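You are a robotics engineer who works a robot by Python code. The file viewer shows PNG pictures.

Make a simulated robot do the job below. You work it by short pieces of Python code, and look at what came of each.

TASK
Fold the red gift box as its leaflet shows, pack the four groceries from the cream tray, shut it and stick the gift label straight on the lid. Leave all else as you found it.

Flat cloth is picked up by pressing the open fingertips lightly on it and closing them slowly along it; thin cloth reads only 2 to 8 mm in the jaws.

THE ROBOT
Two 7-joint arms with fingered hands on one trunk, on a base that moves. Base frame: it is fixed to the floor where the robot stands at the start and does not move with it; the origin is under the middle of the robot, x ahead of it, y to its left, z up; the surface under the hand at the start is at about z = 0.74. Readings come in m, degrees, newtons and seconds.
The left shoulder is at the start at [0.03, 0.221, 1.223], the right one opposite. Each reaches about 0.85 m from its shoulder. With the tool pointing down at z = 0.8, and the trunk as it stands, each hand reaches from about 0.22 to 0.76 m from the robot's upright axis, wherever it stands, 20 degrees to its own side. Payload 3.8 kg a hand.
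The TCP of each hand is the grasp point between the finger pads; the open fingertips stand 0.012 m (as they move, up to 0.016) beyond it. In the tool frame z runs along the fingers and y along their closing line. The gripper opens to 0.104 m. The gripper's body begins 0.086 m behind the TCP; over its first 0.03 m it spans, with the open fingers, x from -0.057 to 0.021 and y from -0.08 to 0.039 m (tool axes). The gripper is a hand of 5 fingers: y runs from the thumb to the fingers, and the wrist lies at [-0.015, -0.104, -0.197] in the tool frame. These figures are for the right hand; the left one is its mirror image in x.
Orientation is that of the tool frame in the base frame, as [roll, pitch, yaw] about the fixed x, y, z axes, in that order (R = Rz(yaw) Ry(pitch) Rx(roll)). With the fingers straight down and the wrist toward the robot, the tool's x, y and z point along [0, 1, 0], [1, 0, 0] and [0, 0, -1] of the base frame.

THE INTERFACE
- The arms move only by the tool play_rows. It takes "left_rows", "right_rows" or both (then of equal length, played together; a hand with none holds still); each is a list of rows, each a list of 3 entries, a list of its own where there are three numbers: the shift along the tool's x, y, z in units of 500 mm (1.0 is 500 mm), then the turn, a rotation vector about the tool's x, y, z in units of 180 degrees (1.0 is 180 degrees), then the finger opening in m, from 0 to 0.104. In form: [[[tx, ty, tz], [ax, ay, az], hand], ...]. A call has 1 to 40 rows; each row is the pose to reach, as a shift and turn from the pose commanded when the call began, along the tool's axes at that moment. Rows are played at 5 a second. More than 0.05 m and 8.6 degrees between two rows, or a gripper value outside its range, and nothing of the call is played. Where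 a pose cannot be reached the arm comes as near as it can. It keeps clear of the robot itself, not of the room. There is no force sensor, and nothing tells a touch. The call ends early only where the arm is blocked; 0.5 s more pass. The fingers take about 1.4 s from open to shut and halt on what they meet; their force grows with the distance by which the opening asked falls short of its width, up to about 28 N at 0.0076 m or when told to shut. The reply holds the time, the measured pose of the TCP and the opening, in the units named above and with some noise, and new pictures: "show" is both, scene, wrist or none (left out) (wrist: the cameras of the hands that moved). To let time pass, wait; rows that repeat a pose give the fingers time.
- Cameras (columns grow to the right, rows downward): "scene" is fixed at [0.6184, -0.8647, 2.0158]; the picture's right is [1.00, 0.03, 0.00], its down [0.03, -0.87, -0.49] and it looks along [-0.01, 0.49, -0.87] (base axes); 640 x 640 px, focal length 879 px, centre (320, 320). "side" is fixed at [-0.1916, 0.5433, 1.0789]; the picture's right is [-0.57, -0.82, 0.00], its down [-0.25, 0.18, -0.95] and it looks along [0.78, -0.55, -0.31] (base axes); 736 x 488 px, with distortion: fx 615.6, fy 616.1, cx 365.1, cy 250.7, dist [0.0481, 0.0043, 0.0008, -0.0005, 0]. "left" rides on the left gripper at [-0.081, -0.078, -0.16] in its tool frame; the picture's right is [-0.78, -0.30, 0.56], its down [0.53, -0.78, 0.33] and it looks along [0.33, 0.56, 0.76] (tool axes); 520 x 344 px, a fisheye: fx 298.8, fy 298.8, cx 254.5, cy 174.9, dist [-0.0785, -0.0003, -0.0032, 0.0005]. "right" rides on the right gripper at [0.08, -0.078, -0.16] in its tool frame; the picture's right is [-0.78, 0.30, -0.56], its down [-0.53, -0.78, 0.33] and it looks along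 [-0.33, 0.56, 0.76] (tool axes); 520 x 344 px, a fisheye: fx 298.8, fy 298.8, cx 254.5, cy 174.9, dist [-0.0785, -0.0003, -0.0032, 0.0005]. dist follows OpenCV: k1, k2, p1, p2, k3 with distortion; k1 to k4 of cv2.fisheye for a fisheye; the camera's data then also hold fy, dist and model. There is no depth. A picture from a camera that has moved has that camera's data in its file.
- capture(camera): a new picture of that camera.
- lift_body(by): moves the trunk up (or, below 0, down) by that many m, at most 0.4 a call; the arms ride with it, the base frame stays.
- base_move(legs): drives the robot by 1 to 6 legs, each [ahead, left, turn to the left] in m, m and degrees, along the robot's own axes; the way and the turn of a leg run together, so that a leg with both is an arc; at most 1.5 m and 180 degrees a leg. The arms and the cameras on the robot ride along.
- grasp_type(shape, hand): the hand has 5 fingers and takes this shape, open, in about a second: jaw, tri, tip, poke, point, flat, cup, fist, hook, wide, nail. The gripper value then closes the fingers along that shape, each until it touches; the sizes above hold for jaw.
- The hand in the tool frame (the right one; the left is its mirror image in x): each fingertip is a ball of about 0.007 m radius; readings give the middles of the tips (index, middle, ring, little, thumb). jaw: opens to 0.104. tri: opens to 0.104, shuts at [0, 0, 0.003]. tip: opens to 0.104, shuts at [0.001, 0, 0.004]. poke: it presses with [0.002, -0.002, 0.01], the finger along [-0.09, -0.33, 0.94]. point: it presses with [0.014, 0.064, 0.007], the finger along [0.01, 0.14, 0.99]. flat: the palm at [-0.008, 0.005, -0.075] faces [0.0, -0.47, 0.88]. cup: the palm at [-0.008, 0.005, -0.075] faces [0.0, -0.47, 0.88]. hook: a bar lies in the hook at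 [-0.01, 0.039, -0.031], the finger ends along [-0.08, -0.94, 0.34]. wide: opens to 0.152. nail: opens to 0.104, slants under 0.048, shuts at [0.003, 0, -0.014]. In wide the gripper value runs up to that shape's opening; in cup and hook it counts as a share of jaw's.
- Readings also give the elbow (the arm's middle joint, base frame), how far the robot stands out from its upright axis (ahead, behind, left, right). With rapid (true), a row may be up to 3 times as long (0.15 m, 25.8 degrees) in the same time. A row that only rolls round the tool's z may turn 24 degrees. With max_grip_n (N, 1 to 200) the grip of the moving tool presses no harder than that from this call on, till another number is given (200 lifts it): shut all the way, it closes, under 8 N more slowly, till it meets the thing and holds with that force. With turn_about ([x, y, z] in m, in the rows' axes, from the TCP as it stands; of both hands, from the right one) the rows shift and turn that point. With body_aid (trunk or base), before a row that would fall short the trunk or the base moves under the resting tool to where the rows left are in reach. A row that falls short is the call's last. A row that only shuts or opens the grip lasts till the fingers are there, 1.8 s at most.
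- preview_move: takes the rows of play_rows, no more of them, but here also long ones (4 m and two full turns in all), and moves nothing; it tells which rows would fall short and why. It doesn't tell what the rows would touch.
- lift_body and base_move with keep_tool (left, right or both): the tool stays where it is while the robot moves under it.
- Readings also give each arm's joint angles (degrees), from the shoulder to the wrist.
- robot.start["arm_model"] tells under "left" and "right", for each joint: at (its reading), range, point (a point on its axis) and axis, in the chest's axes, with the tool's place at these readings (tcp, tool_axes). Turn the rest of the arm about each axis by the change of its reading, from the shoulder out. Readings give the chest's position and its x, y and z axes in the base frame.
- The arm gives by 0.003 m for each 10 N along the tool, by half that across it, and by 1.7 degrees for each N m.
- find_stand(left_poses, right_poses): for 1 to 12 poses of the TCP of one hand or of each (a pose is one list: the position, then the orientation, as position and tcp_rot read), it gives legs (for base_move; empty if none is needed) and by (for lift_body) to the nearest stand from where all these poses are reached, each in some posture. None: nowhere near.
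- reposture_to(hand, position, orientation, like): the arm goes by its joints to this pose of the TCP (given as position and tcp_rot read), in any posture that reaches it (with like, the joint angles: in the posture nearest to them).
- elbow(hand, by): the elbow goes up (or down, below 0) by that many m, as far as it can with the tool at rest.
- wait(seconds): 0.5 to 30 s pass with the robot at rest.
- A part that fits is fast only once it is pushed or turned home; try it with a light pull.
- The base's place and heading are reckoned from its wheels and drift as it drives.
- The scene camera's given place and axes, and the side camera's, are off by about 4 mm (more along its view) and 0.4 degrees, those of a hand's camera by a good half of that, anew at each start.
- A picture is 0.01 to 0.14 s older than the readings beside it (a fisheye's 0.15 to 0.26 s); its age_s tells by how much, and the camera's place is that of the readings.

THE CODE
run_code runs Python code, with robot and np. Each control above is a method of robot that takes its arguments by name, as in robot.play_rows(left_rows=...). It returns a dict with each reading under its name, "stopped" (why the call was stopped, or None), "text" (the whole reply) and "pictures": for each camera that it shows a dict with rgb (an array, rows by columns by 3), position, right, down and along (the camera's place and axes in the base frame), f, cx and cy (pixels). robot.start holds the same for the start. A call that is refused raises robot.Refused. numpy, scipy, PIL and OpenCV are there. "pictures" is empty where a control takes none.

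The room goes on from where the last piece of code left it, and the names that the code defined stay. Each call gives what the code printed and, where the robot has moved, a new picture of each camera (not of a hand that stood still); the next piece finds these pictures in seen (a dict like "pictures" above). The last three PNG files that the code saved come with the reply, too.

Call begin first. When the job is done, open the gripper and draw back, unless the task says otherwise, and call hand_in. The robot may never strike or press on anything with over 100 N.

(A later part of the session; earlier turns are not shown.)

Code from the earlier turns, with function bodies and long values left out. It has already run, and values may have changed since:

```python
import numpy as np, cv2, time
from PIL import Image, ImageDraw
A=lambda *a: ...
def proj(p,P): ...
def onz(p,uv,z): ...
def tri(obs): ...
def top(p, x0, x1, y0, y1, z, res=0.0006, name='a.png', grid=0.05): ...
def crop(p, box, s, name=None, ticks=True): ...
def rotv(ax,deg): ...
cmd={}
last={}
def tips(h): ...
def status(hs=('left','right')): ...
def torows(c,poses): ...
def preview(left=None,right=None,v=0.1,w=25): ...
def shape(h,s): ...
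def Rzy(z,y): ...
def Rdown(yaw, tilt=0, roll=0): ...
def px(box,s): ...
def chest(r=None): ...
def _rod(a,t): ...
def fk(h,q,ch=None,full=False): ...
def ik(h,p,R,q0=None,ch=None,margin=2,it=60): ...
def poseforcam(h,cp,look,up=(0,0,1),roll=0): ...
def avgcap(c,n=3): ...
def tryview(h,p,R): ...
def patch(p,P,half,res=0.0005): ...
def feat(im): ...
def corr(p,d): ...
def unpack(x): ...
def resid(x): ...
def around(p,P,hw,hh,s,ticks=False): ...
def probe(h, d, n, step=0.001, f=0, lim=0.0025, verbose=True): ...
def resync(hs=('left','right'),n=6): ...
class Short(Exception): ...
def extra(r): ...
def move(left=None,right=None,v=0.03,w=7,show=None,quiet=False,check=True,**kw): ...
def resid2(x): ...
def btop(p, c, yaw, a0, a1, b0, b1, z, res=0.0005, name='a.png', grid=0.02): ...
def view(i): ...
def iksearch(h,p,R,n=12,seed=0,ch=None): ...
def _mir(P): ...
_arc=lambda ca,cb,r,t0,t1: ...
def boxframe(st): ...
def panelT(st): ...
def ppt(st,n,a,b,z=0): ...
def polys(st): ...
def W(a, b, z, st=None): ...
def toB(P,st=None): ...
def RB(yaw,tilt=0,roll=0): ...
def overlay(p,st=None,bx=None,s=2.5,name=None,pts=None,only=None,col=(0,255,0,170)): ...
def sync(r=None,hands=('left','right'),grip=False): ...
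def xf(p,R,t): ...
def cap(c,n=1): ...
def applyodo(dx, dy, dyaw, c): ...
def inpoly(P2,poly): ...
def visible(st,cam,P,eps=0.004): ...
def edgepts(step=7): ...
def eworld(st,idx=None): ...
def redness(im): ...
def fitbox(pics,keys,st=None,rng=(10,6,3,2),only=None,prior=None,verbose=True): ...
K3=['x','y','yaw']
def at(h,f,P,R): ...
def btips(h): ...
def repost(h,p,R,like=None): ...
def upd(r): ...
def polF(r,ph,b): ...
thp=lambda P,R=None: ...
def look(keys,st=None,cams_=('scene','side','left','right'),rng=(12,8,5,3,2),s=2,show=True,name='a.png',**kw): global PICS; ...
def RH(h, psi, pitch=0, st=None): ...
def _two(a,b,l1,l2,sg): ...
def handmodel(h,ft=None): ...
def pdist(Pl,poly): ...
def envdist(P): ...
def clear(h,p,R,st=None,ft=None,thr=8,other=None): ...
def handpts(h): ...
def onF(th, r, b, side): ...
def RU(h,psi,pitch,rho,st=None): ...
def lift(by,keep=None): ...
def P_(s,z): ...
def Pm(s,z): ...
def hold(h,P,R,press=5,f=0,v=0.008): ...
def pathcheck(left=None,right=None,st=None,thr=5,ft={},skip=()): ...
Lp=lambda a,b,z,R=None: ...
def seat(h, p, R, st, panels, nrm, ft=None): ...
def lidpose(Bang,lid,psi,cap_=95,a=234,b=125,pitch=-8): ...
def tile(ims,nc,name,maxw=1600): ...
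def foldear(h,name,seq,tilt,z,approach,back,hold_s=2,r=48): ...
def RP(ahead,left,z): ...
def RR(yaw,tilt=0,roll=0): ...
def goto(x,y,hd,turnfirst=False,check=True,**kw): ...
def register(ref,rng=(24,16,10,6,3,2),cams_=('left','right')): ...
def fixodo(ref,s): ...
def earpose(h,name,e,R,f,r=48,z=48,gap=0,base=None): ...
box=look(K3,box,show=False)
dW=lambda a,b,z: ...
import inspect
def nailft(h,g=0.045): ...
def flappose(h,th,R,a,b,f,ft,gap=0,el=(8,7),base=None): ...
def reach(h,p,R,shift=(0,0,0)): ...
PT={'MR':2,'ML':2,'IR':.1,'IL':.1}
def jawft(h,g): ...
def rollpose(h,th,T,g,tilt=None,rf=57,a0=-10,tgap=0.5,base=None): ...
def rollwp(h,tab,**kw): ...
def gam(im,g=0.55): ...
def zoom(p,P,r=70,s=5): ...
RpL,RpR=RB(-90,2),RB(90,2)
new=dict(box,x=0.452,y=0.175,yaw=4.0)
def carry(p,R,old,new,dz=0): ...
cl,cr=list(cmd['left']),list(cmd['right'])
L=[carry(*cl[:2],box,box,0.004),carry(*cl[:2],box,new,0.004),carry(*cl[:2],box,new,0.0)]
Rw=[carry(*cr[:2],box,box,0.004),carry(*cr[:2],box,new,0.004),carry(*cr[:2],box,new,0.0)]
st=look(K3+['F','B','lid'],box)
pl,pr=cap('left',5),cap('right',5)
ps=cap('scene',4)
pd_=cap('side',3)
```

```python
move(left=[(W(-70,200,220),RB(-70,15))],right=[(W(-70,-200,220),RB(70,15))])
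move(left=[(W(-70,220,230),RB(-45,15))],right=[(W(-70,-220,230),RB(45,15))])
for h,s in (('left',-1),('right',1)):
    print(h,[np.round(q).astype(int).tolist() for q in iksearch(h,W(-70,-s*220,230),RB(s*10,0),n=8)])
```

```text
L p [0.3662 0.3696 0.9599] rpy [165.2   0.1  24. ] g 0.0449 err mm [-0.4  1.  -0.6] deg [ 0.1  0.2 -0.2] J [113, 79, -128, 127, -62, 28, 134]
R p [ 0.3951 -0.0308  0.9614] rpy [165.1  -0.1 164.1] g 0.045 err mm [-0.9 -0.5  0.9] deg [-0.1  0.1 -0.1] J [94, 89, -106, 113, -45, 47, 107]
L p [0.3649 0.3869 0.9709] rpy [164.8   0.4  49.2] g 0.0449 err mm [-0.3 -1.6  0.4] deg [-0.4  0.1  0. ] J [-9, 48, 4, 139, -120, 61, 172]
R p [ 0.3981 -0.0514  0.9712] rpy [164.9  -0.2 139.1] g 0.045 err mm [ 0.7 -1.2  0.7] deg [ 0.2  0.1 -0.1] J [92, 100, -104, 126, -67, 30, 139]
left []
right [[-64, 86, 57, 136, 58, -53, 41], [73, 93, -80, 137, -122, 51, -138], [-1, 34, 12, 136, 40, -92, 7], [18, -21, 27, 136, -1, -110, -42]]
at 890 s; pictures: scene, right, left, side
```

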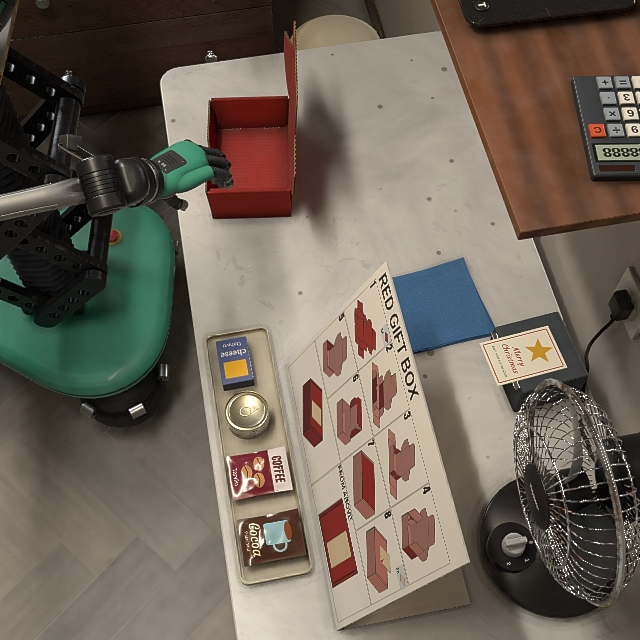

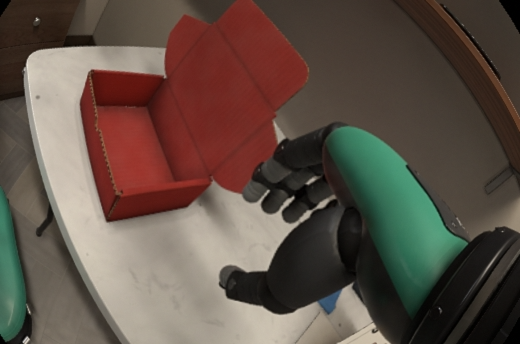

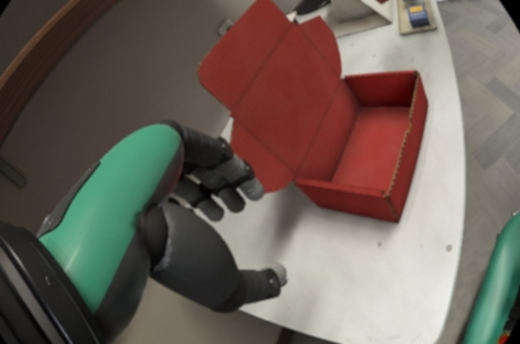

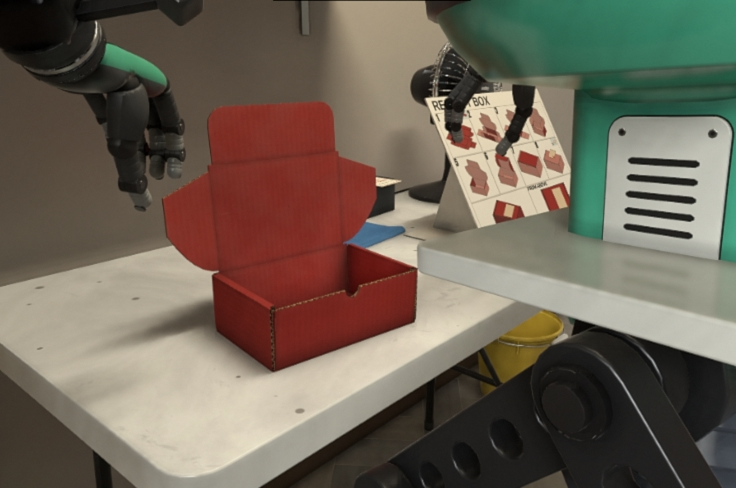

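```python
print([ (k,v) for k,v in last.items() if 'stands' in k or 'out' in k])
boxref=look(K3+['F','B','lid'],box,show=False); box.update(boxref)
goto(-0.16,0.2005,2.4)
print(last['robot x, y, heading'])
repost('left',RP(0.42,0.27,1.0),RR(-20,0),like=[40,75,-62,128,50,-45,20])
repost('right',RP(0.42,-0.27,1.0),RR(20,0),like=[40,75,-62,128,50,-45,20])
```

```text
[("left joints allow a turn about the tool's z of", [270.0, 0.0]), ("right joints allow a turn about the tool's z of", [10.0, -330.0]), ('stands out', [0.458, 0.34, 0.518, 0.579])]
fit {'x': 0.4504, 'y': 0.174, 'yaw': 4.6, 'F': 88.1, 'B': 87.3, 'lid': 2.7} n [514, 364, 394, 395] med 0.51
None [] [-0.1622  0.2005  2.4354]
[np.float64(-0.1621549702673237), np.float64(0.2005132365552893), np.float64(2.4354118201574715)]
None []
L p [0.2455 0.4869 0.9996] rpy [180.    0.1  72.4] g 0.0449 err mm [-0.5 -1.2 -0.4] deg [-0.1  0.   0. ] J [42, 89, -42, 131, 71, -53, 27]
None []
R p [ 0.2684 -0.0509  1.0003] rpy [180.    0.  112.3] g 0.045 err mm [-0.4  0.5  0.3] deg [ 0.  -0.  -0.1] J [63, 90, -64, 131, 71, -52, 27]
at 900 s; pictures: scene, right, left, side
```

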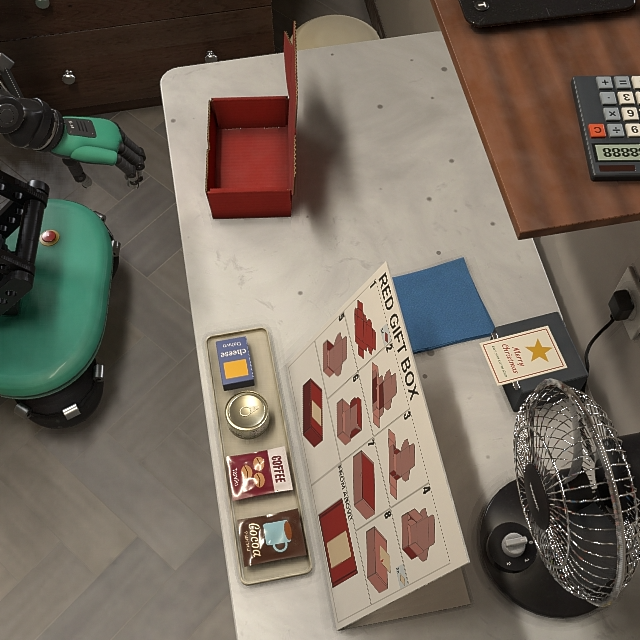

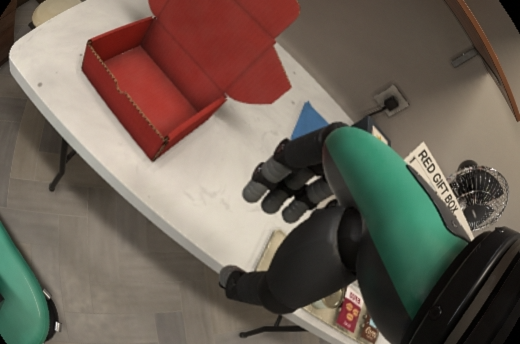

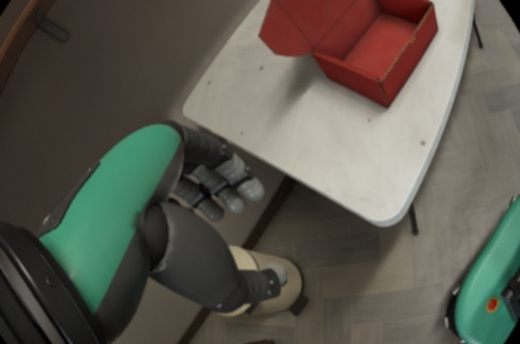

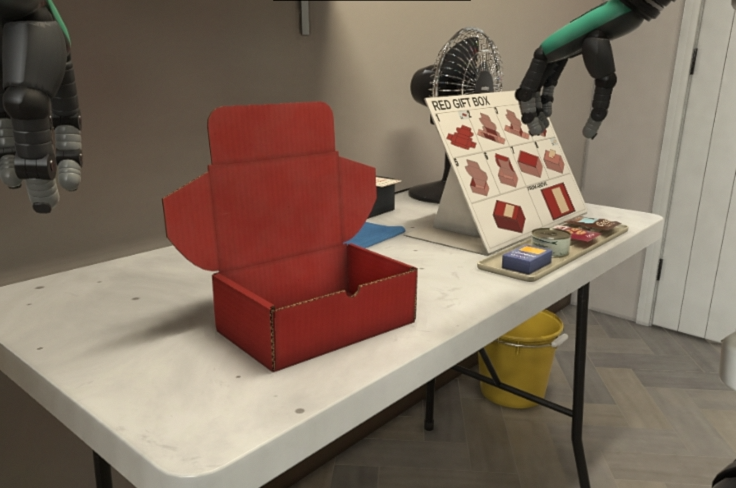

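```python
box.update(x=0.4511,y=0.1743,yaw=4.2,F=87.5,B=88.8,lid=-3.5); boxref=dict(box)
print(fitbox([cap('scene',2),cap('side',2)],K3+['lid'],box,rng=(6,3,2)) is None)
goto(-0.16,-0.06,8)
goto(-0.03,-0.045,8)
move(left=[(W(-120,170,230),RB(-50,10))],right=[(W(-90,-220,220),RB(35,10))])
s=register(boxref); print(s)
```

```text
fit {'x': 0.4522, 'y': 0.1727, 'yaw': 4.6, 'lid': -3.4} n [551, 369] med 0.51
False
None [] [-0.1605 -0.056   7.7354]
None [] [-0.0287 -0.0454  8.3354]
L p [0.3225 0.3347 0.9709] rpy [169.8  -0.1  44. ] g 0.0449 err mm [ 3.6 -0.4  0.4] deg [-0.1 -0.2 -0.2] J [41, 100, -54, 115, 134, -39, -64]
R p [ 0.379  -0.0506  0.9608] rpy [170.2   0.2 129. ] g 0.045 err mm [1.6 1.1 0.3] deg [-0.3  0.  -0.2] J [58, 58, -71, 137, 33, -62, 52]
fit {'x': 0.4502, 'y': 0.1773, 'yaw': 3.4} n [368, 391] med 0.49
fit {'x': 0.4494, 'y': 0.175, 'yaw': 4.2} n [376] med 0.29
fit {'x': 0.4513, 'y': 0.179, 'yaw': 3.6} n [390] med 0.25
{'x': np.float64(0.4501555520419839), 'y': np.float64(0.17727021060597617), 'yaw': np.float64(3.4279714949460445), 'F': 87.5, 'B': 88.8, 'lid': -3.5, 'WL': np.float64(8.706991536291603), 'dz': 0, 'pitch': 0, 'BL': 90, 'FL': 90, 'BR': 90, 'FR': 90, 'SR': 90, 'MR': 90, 'IR': 90, 'SL': 90, 'ML': 90, 'IL': 90}
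at 907 s; pictures: scene, right, left, side, b.png
```

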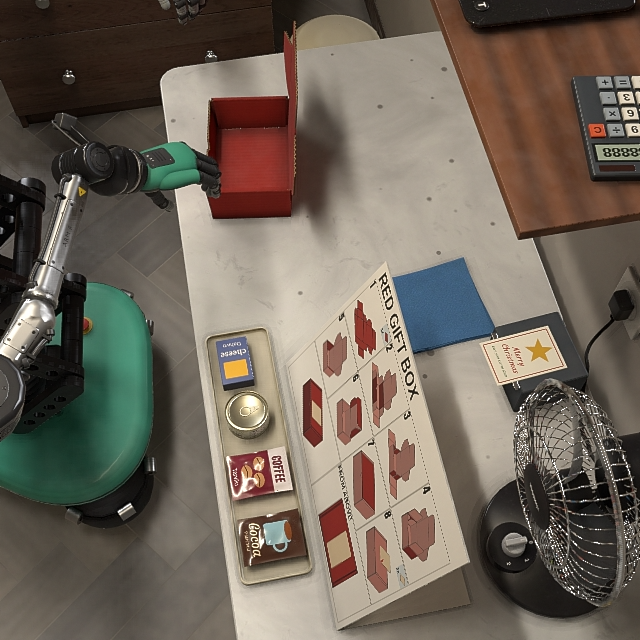

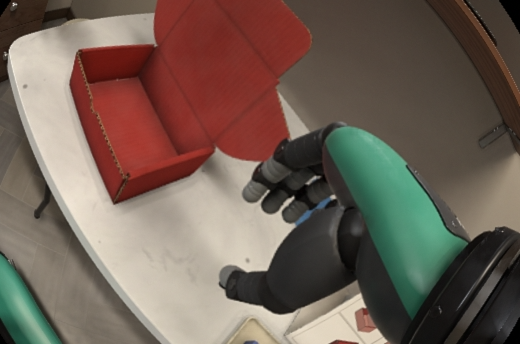

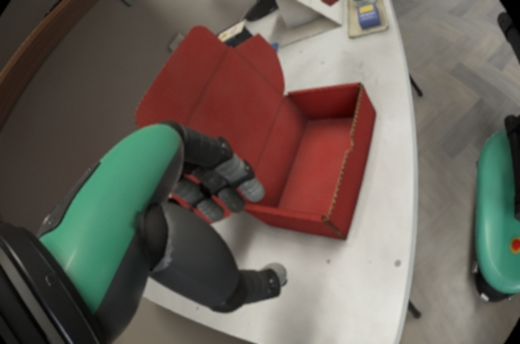

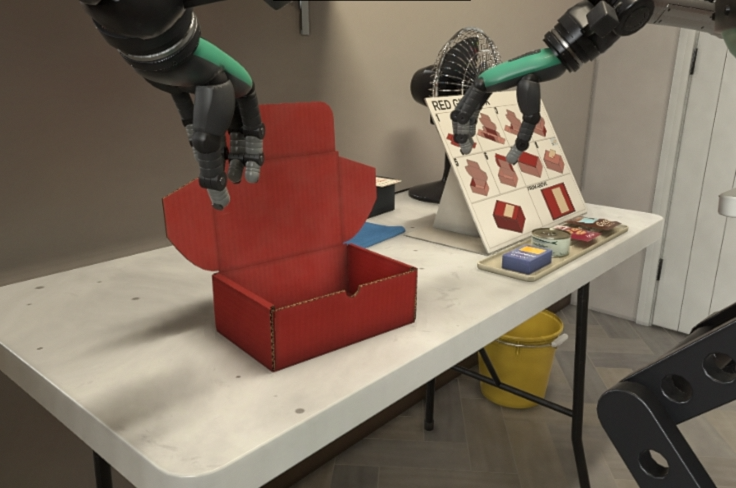

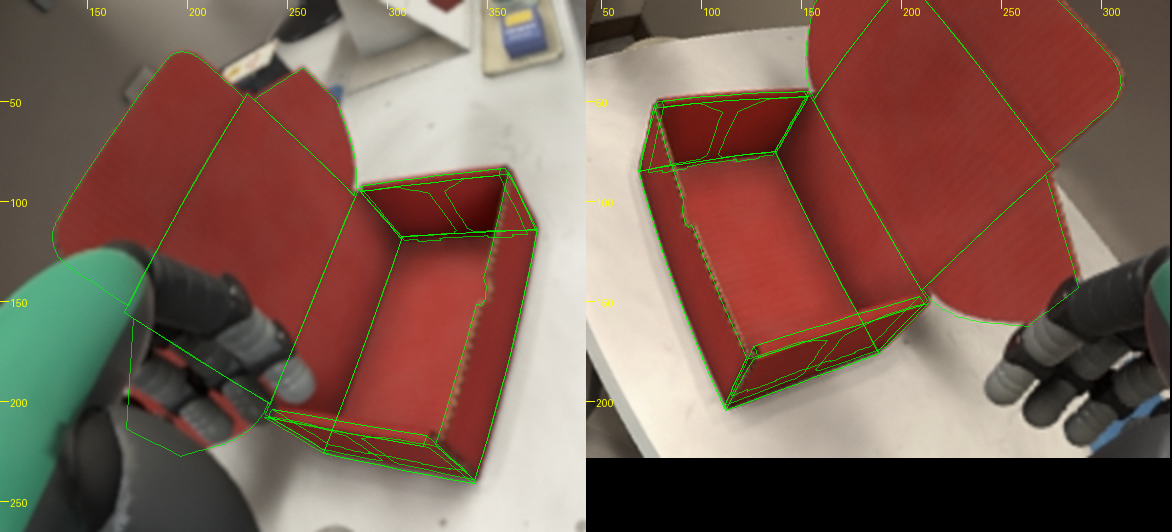

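```python
s['yaw']=3.8; fixodo(boxref,s)
move(left=[(W(-120,260,240),RB(-35,5))])
G={}
Rg=Rdown(13+10,0,0)
for i,P in enumerate((A(0.43,-0.30,0.92),A(0.47,-0.43,0.91),A(0.50,-0.56,0.91))):
    pathcheck(right=[(P,Rg)],thr=25); move(right=[(P,Rg,0.104)]); G[i]=cap('right',3)
G['scene']=cap('scene',4); G['side']=cap('side',3)
tile([crop(G[i],(40,30,400,344),2.2) for i in range(3)],2,'a.png')
```

```text
[-0.0262 -0.0516  8.7354]
L p [0.3142 0.4262 0.979 ] rpy [175.1   0.   59. ] g 0.0449 err mm [ 1.8  1.4 -1.5] deg [ 0.1  0.1 -0.2] J [40, 105, -54, 107, 134, -40, -57]
check right {}
R p [ 0.4311 -0.3003  0.9188] rpy [-179.8   -0.1  113. ] g 0.0983 err mm [ 1.1 -0.3 -1.2] deg [0.  0.2 0. ] J [51, 92, -67, 127, 59, -40, 34]
check right {}
R p [ 0.4712 -0.4285  0.9099] rpy [-179.8   -0.2  113. ] g 0.1014 err mm [ 1.2  1.5 -0.1] deg [0.1 0.3 0. ] J [49, 96, -67, 106, 93, -31, -7]
check right {}
R p [ 0.5023 -0.5578  0.9095] rpy [-179.8   -0.2  113.1] g 0.1014 err mm [ 2.3  2.2 -0.5] deg [0.1 0.3 0.1] J [51, 91, -67, 77, 122, -41, -45]
at 914 s; pictures: scene, right, left, side, a.png
```

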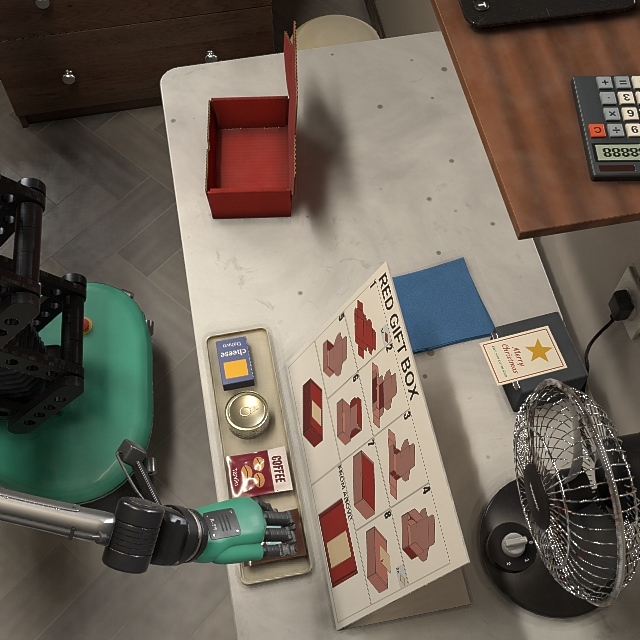

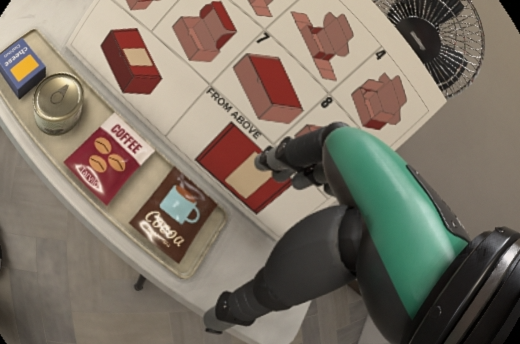

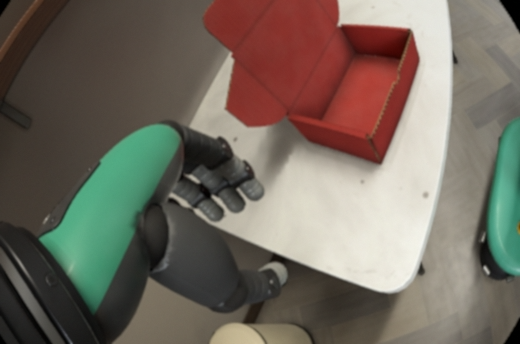

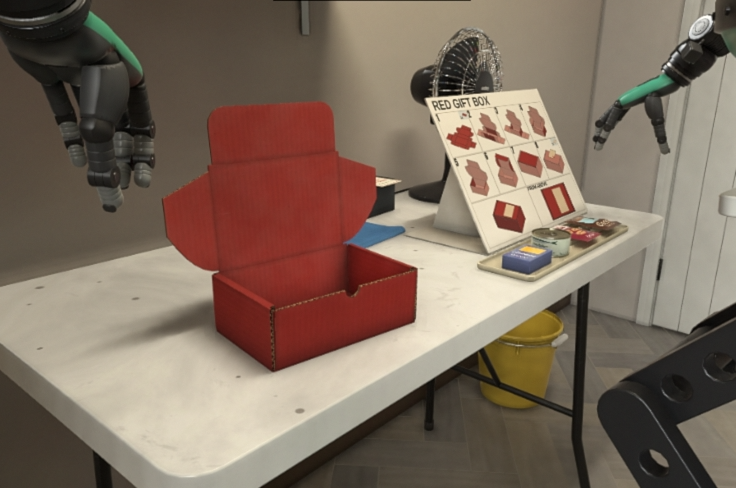

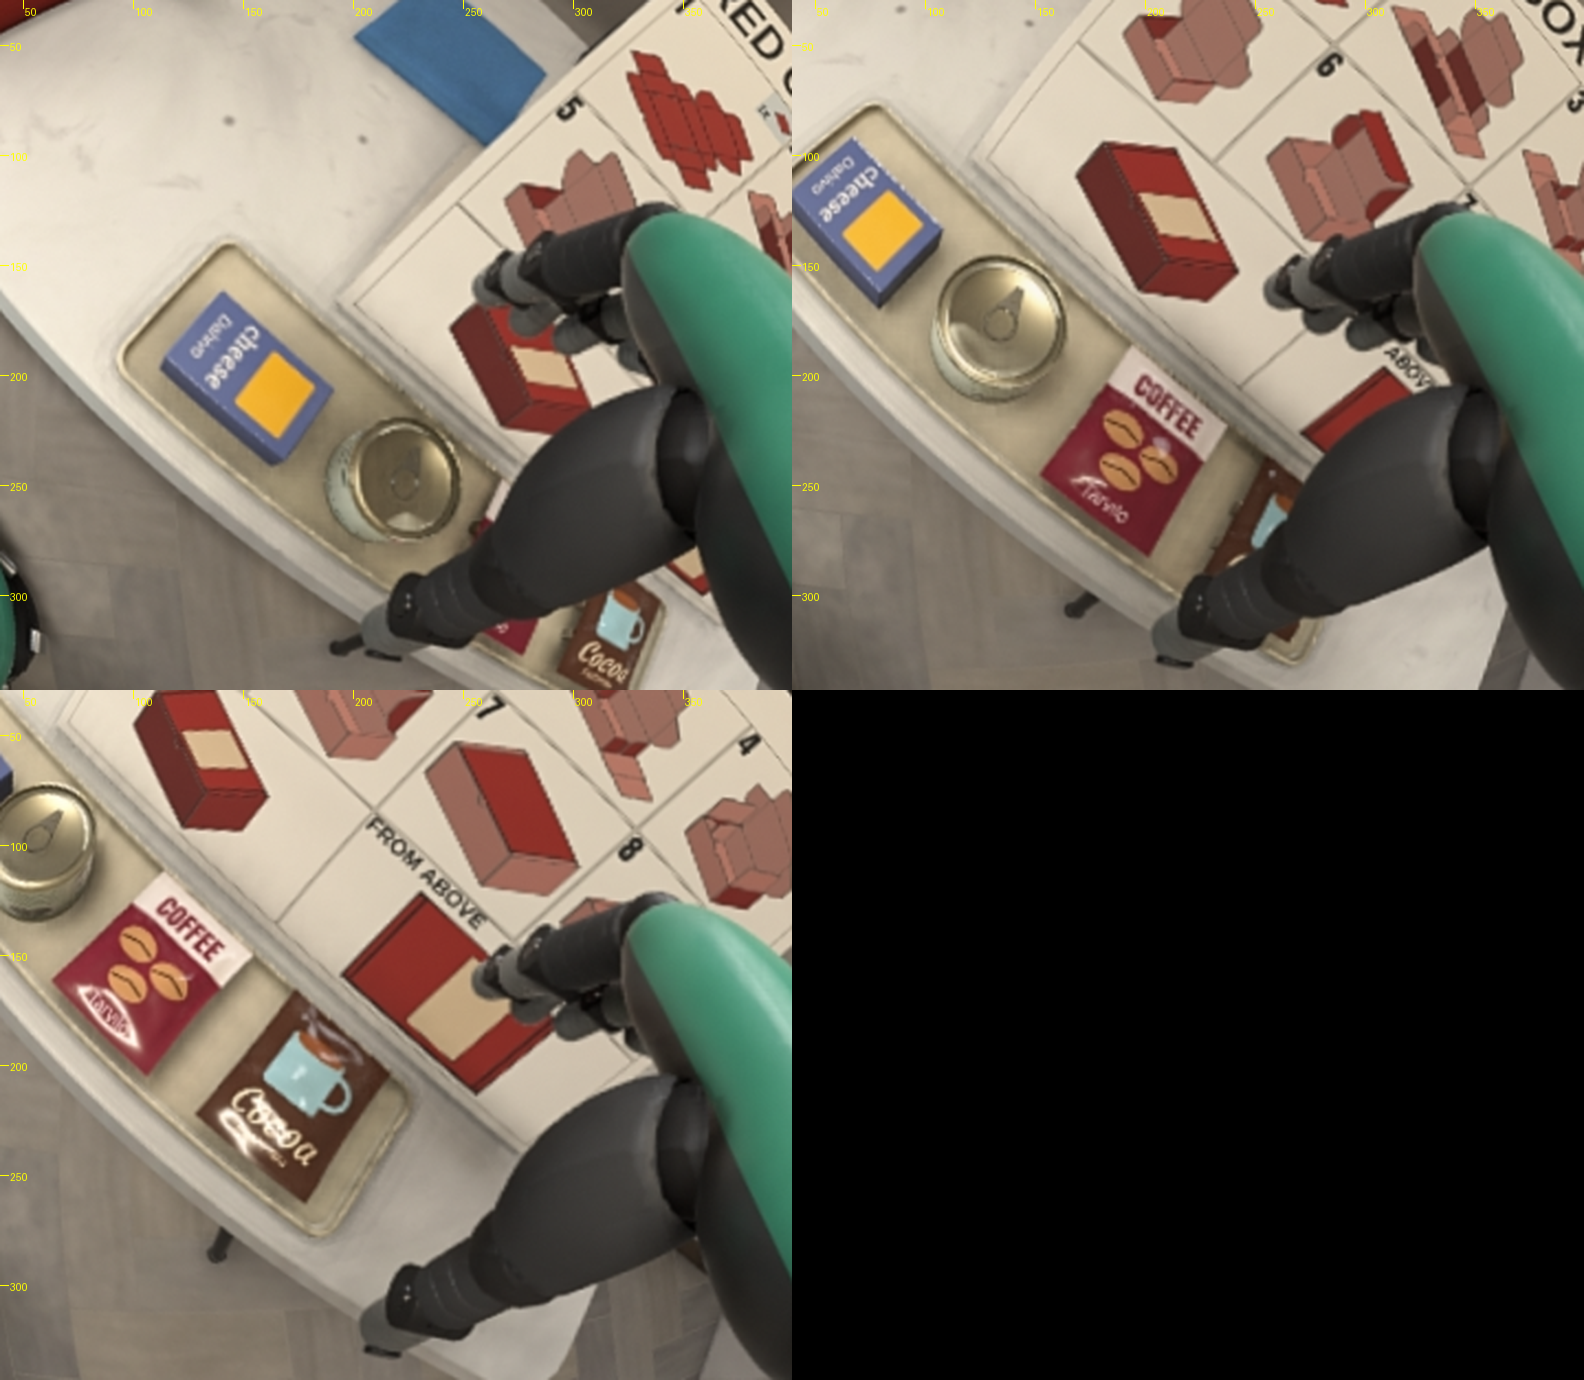

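```python
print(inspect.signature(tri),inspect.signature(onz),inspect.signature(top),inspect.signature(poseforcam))
tile([crop(G['side'],(470,205,635,290),6),crop(G[0],(100,150,260,285),5),crop(G[1],(35,85,255,290),4),crop(G[2],(35,60,235,280),4)],2,'a.png')
```

```text
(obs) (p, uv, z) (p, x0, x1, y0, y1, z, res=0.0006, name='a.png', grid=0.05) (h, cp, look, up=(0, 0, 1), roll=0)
at 914 s; pictures: a.png
```

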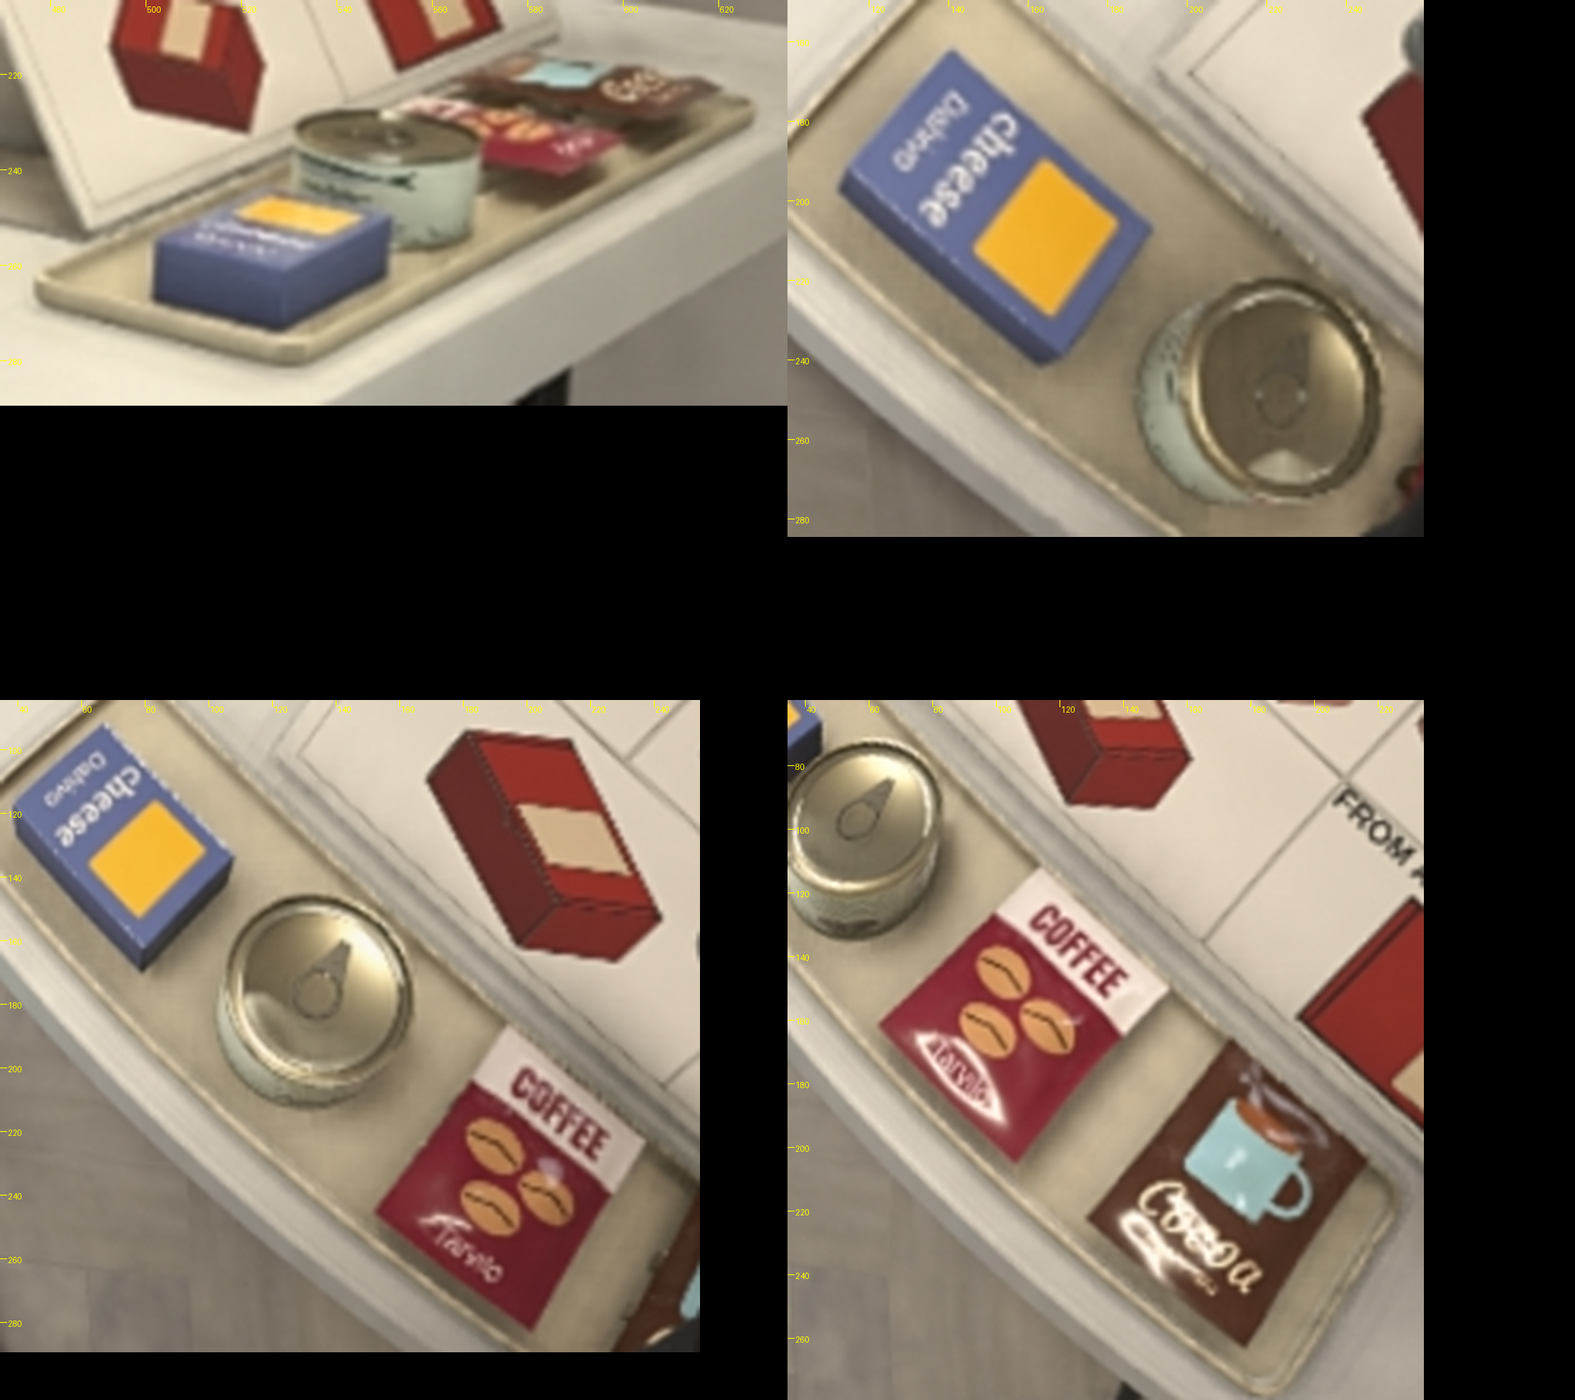

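```python
def T2(*obs):
    r=tri([(G[k],A(u-.5,v-.5)) for k,u,v in obs]); return r[0] if isinstance(r,tuple) else r
ch=[T2((0,141.5,162.3),(1,68,92.2)),T2((0,192,207.8),(1,108.6,134.4)),T2((0,168.6,239.2),(1,79,164.6)),T2((0,114.6,192.7),(1,39.4,117.4))]
tin=T2((0,224.4,247.5),(1,135,176.2))
cf=[T2((1,195.4,187.2),(2,115.2,112.2)),T2((1,237.8,223.7),(2,155.1,150.6)),T2((1,202.6,283.1),(2,107,205.6)),T2((1,152.9,246),(2,63.3,161.9))]
bn=[T2((1,190,225.3),(2,102.9,145.5)),T2((1,189.4,245.4),(2,97.9,163.8)),T2((1,206.7,241.9),(2,116.8,162.8))]
for n,Q in (('cheese',ch),('coffee',cf)):
    Q=A(Q); print(n,np.round(Q,4),np.round(np.linalg.norm(Q-np.roll(Q,-1,0),axis=1)*1000,1),Q.mean(0))
print('tin',tin,'beans',np.round(bn,4))
zc=A(cf)[:,2].mean()
co=A([onz(G[2],A(u-.5,v-.5),zc) for u,v in ((173.7,166.3),(217.4,204.7),(179,263.5),(129,222.9))]).reshape(4,3); print('cocoa',np.round(co,4),np.round(np.linalg.norm(co-np.roll(co,-1,0),axis=1)*1000,1),co.mean(0))
# a low look from the front
r_=poseforcam('right',A(0.33,-0.44,0.80),A(0.52,-0.47,0.76)); print(r_)
print(clear('right',*r_[:2],thr=30), reach('right',*r_[:2]))
```

```text
cheese [[ 0.4784 -0.1924  0.7519]
 [ 0.4967 -0.2729  0.7526]
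 [ 0.4473 -0.2838  0.7494]
 [ 0.4289 -0.2037  0.7503]] [82.6 50.7 82.3 50.8] [ 0.4628 -0.2382  0.7511]
coffee [[ 0.5475 -0.3846  0.7608]
 [ 0.5642 -0.4517  0.7586]
 [ 0.4774 -0.4724  0.7596]
 [ 0.4603 -0.4053  0.7623]] [69.2 89.3 69.3 89.6] [ 0.5124 -0.4285  0.7603]
tin [ 0.4925 -0.3341  0.761 ] beans [[ 0.5109 -0.4143  0.7621]
 [ 0.4934 -0.4302  0.7651]
 [ 0.5133 -0.4407  0.7636]]
cocoa [[ 0.5718 -0.4799  0.7603]
 [ 0.5878 -0.5475  0.7603]
 [ 0.5025 -0.5683  0.7603]
 [ 0.4864 -0.5011  0.7603]] [69.5 87.8 69.1 88. ] [ 0.5371 -0.5242  0.7603]
(array([ 0.5078, -0.465 ,  0.7246]), array([[-0.0934,  0.6448,  0.7586],
       [ 0.7996, -0.4054,  0.443 ],
       [ 0.5932,  0.648 , -0.4777]]))
table:littletip-2,ringtip+0,palm+3 ([47, 46, -138, 44, 121, 78, 48], 0.0002)
at 914 s; pictures: none, as the robot has not moved
```

```python
ch=[T2((0,141.5,162.3),(1,68,92.2),('side',502.5,254.9)),T2((0,192,207.8),(1,108.6,134.4),('side',526.2,244.8)),T2((0,168.6,239.2),(1,79,164.6),('side',552,249.4)),T2((0,114.6,192.7),(1,39.4,117.4),('side',529.7,261.2))]
tin=T2((0,224.4,247.5),(1,135,176.2),('side',551.1,233.5))
Q=A(ch); print(np.round(Q,4),np.round(np.linalg.norm(Q-np.roll(Q,-1,0),axis=1)*1000,1),Q.mean(0),tin)
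# heights from the side camera alone: carton's vertical edge
for z in (0.742,0.744,0.746):
    b=onz(G['side'],A(528.8,273.7),z).ravel(); 
    zs=np.arange(0.75,0.80,0.0005); uv=proj(G['side'],np.c_[np.full(len(zs),b[0]),np.full(len(zs),b[1]),zs]); print(z,b,zs[np.argmin(np.abs(uv[:,1]-260.7))])
ims=[top(G[k],0.40,0.62,-0.60,-0.15,z,0.0006,None) for k,z in ((0,0.768),(1,0.768),(2,0.756),('scene',0.768))]
tile(ims,4,'a.png')
```

```text
[[ 0.4755 -0.196   0.7635]
 [ 0.4937 -0.2737  0.7629]
 [ 0.4452 -0.2844  0.7646]
 [ 0.4274 -0.2074  0.7638]] [79.9 49.7 79.  49.4] [ 0.4604 -0.2404  0.7637] [ 0.4888 -0.3328  0.7743]
0.742 [ 0.4332 -0.2114  0.742 ] 0.7639999999999985
0.744 [ 0.4295 -0.207   0.744 ] 0.7659999999999982
0.746 [ 0.4258 -0.2026  0.746 ] 0.767999999999998
at 914 s; pictures: a.png
```

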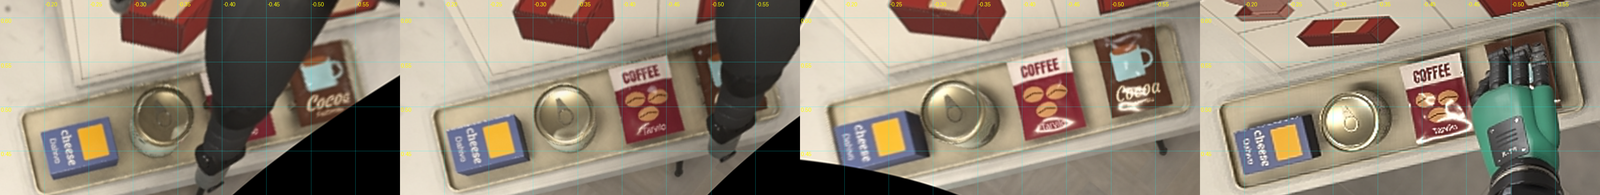

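```python
def drawon(p,curves,bx=None,s=4,pad=15):
    uvs=[proj(p,A(c)) for c in curves]; U=np.concatenate(uvs); H,Wd=p['rgb'].shape[:2]
    if bx is None: bx=(int(max(0,U[:,0].min()-pad)),int(max(0,U[:,1].min()-pad)),int(min(Wd,U[:,0].max()+pad)),int(min(H,U[:,1].max()+pad)))
    im=crop(p,bx,s); d=ImageDraw.Draw(im,'RGBA')
    for uv in uvs: d.line([tuple(x) for x in (uv-A(bx[0],bx[1])+.5)*s],fill=(0,255,0,200),width=1)
    return im
def circ(c,r,z): t=np.linspace(0,2*np.pi,60); return np.c_[c[0]+r*np.cos(t),c[1]+r*np.sin(t),np.full(60,z)]
def rectc(c,l,w,hd,z):
    u=A(np.cos(np.radians(hd)),np.sin(np.radians(hd)),0); v=A(-u[1],u[0],0); c=A(c[0],c[1],z)
    Q=[c+u*l/2*i+v*w/2*j for i,j in ((1,1),(1,-1),(-1,-1),(-1,1),(1,1))]
    return np.concatenate([np.linspace(Q[i],Q[i+1],8) for i in range(4)])
Rt=Rdown(13,0,0)
move(right=[(A(0.489,-0.333,0.86),Rt)])
shape('right','tri'); move(right=[(None,None,0.088)]); print(np.round(A(last['right_fingertips'])*1000))
g1=cap('right',3)
TIN=dict(c=A(0.4885,-0.333),r=0.033,z=0.776); CH=dict(c=A(0.460,-0.2403),hd=13.2)
cv=[circ(TIN['c'],TIN['r'],TIN['z']),circ(TIN['c'],TIN['r'],0.744),rectc(CH['c'],0.0495,0.0793,CH['hd'],0.765),rectc(CH['c'],0.0495,0.0793,CH['hd'],0.744)]
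tile([drawon(g1,cv,s=4),drawon(G[1],cv,s=4),drawon(G['scene'],cv,s=5),drawon(G['side'],cv,s=7)],2,'a.png')
```

```text
R p [ 0.4903 -0.3319  0.8607] rpy [-179.8    0.3  102.8] g 0.1014 err mm [1.3 1.1 0.7] deg [-0.3  0.1 -0.2] J [52, 81, -72, 110, 50, -39, 42]
R p [ 0.4902 -0.332   0.8607] rpy [-179.7    0.3  102.9] g 0.0897 err mm [1.2 1.  0.7] deg [-0.4  0.2 -0.1] J [51, 81, -72, 110, 50, -39, 42]
[[  9.  52.   4.]
 [ -9.  51.   4.]
 [-25.  -7. -55.]
 [-37.  -8. -62.]
 [ -0. -52.   4.]]
at 918 s; pictures: scene, right, side, a.png
```

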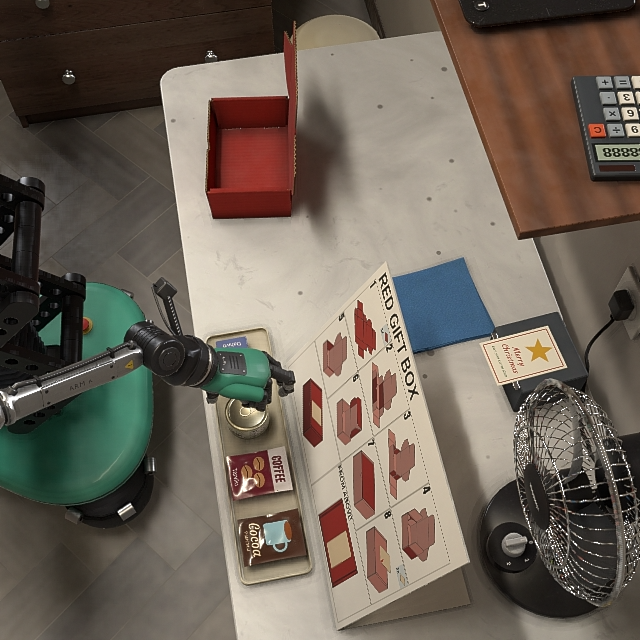

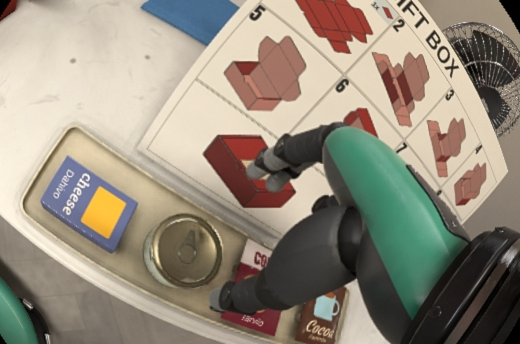

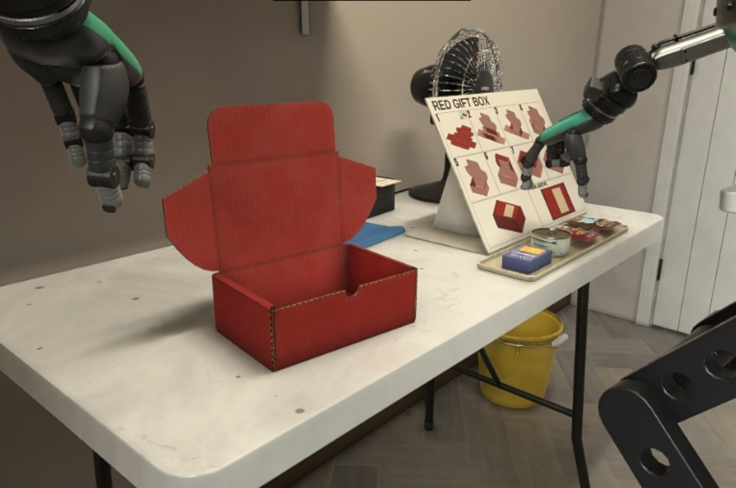

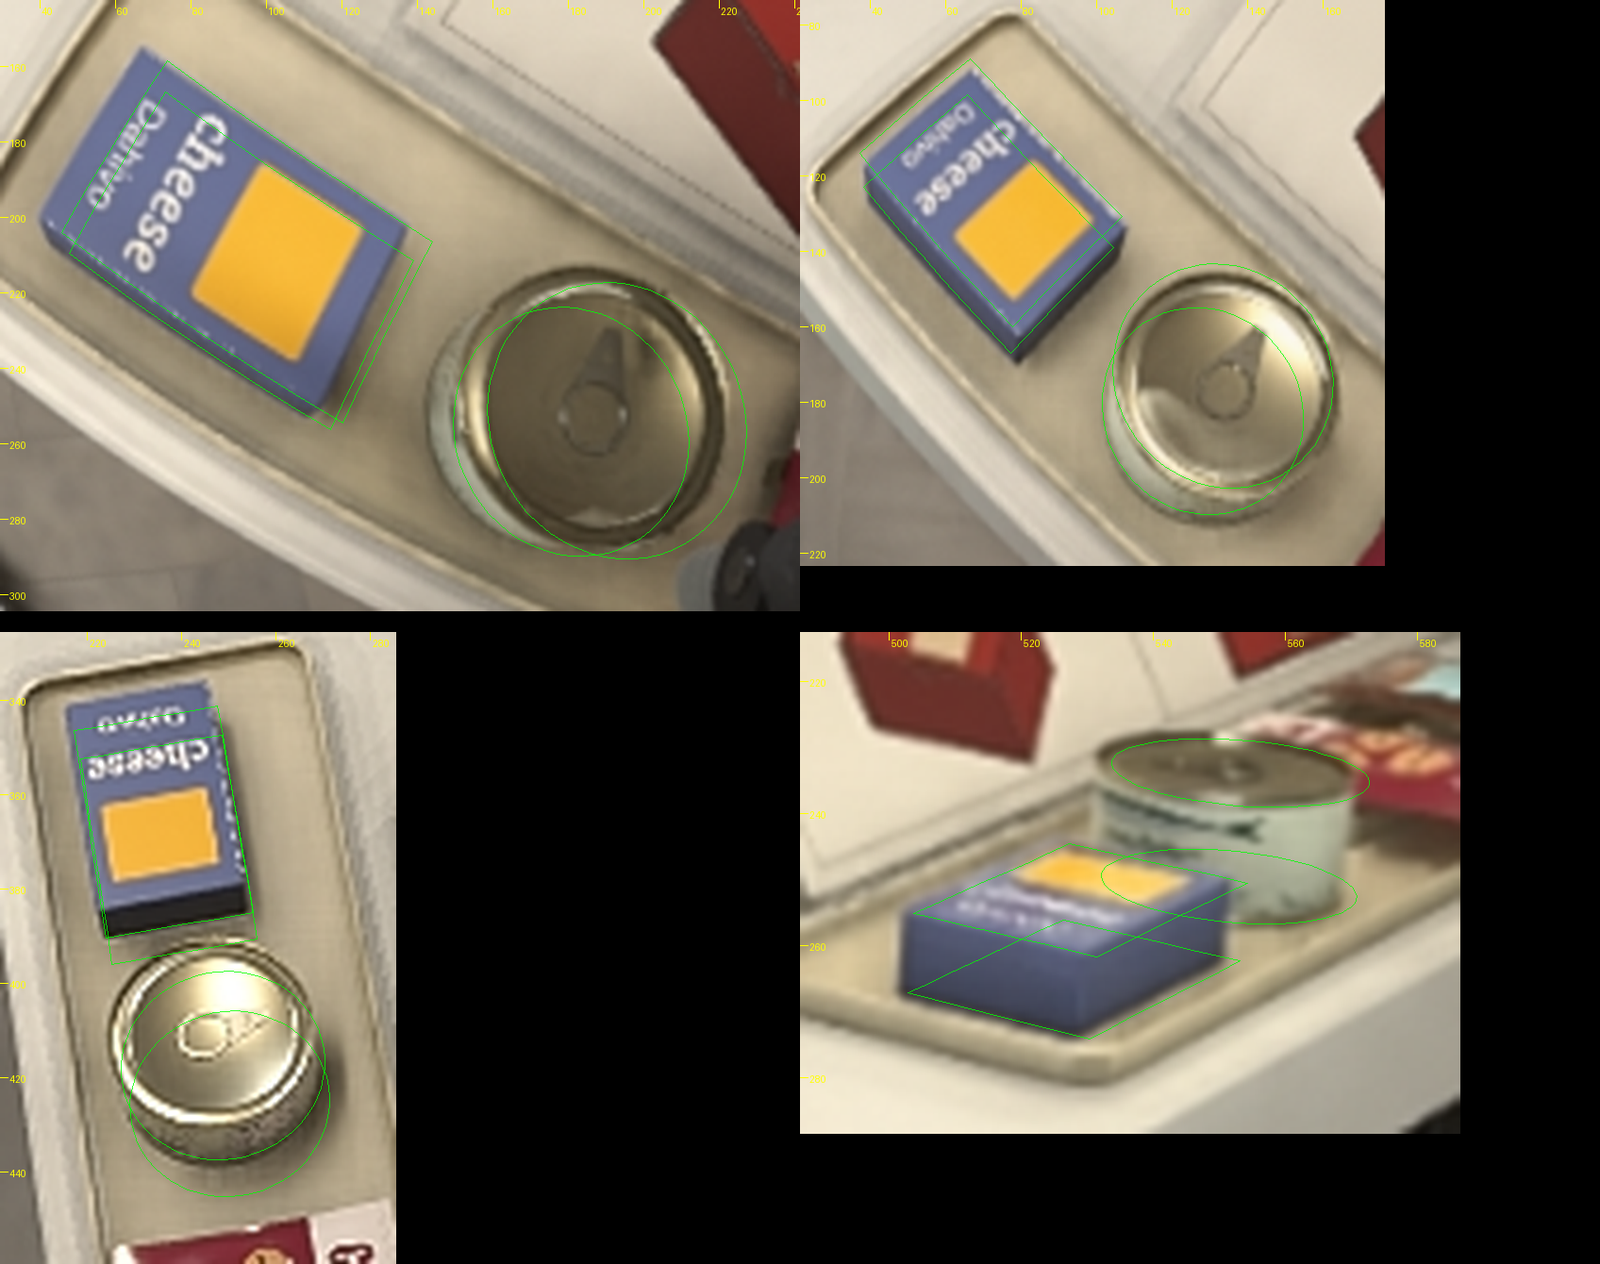

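```python
upd(robot.wait(seconds=0.5)); g1=cap('right',3)
TIN.update(c=A(0.4870,-0.3275),z=0.7765,r=0.0325); CH.update(c=A(0.4583,-0.2350))
cv=[circ(TIN['c'],TIN['r'],TIN['z']),circ(TIN['c'],TIN['r'],0.744),rectc(CH['c'],0.0495,0.0793,CH['hd'],0.766),rectc(CH['c'],0.0495,0.0793,CH['hd'],0.744)]
tile([drawon(g1,cv,s=4),drawon(G['side'],cv,s=7)],2,'a.png')
ft=A(last['right_fingertips'])
print(clear('right',A(0.487,-0.3275,0.767),Rt,thr=25))
Rb=RB(0,0)
f2=ft.copy(); f2[[0,1],1]=0.042; f2[4,1]=-0.043
for a in (-2,0,2,4): print(a,clear('right',W(a,46,27),Rb,ft=f2,thr=15),reach('right',W(a,46,27),Rb))
print(reach('right',W(0,46,140),Rb))
```

```text
table:middletip+15,thtip+15,indextip+16
-2 base:thtip+12,indextip+13,middletip+13 | F:th2+8,thtip+9,th1+12 | B:middle1+7,middle2+8,middletip+11 | lid:middle1+11,middle2+12 ([59, -21, -90, 40, 20, -64, 84], 0.0086)
0 base:thtip+12,indextip+13,middletip+13 | F:th2+10,thtip+11,th1+14 | B:middle1+5,middle2+6,middletip+9 | lid:middle1+9,middle2+10 ([60, -21, -92, 39, 22, -64, 85], 0.0094)
2 base:thtip+12,indextip+13,middletip+13 | F:th2+12,thtip+13 | B:middle1+3,middle2+4,middletip+7 | lid:middle1+7,middle2+8 ([61, -21, -95, 39, 25, -63, 86], 0.012)
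4 base:thtip+12,indextip+13,middletip+13 | F:th2+14 | B:middle1+1,middle2+2,middletip+5 | lid:middle1+6,middle2+7,index1+14 ([62, -21, -96, 38, 27, -63, 86], 0.0158)
([64, -17, -77, 56, 18, -81, 77], 0.0001)
at 918 s; pictures: scene, side, a.png
```

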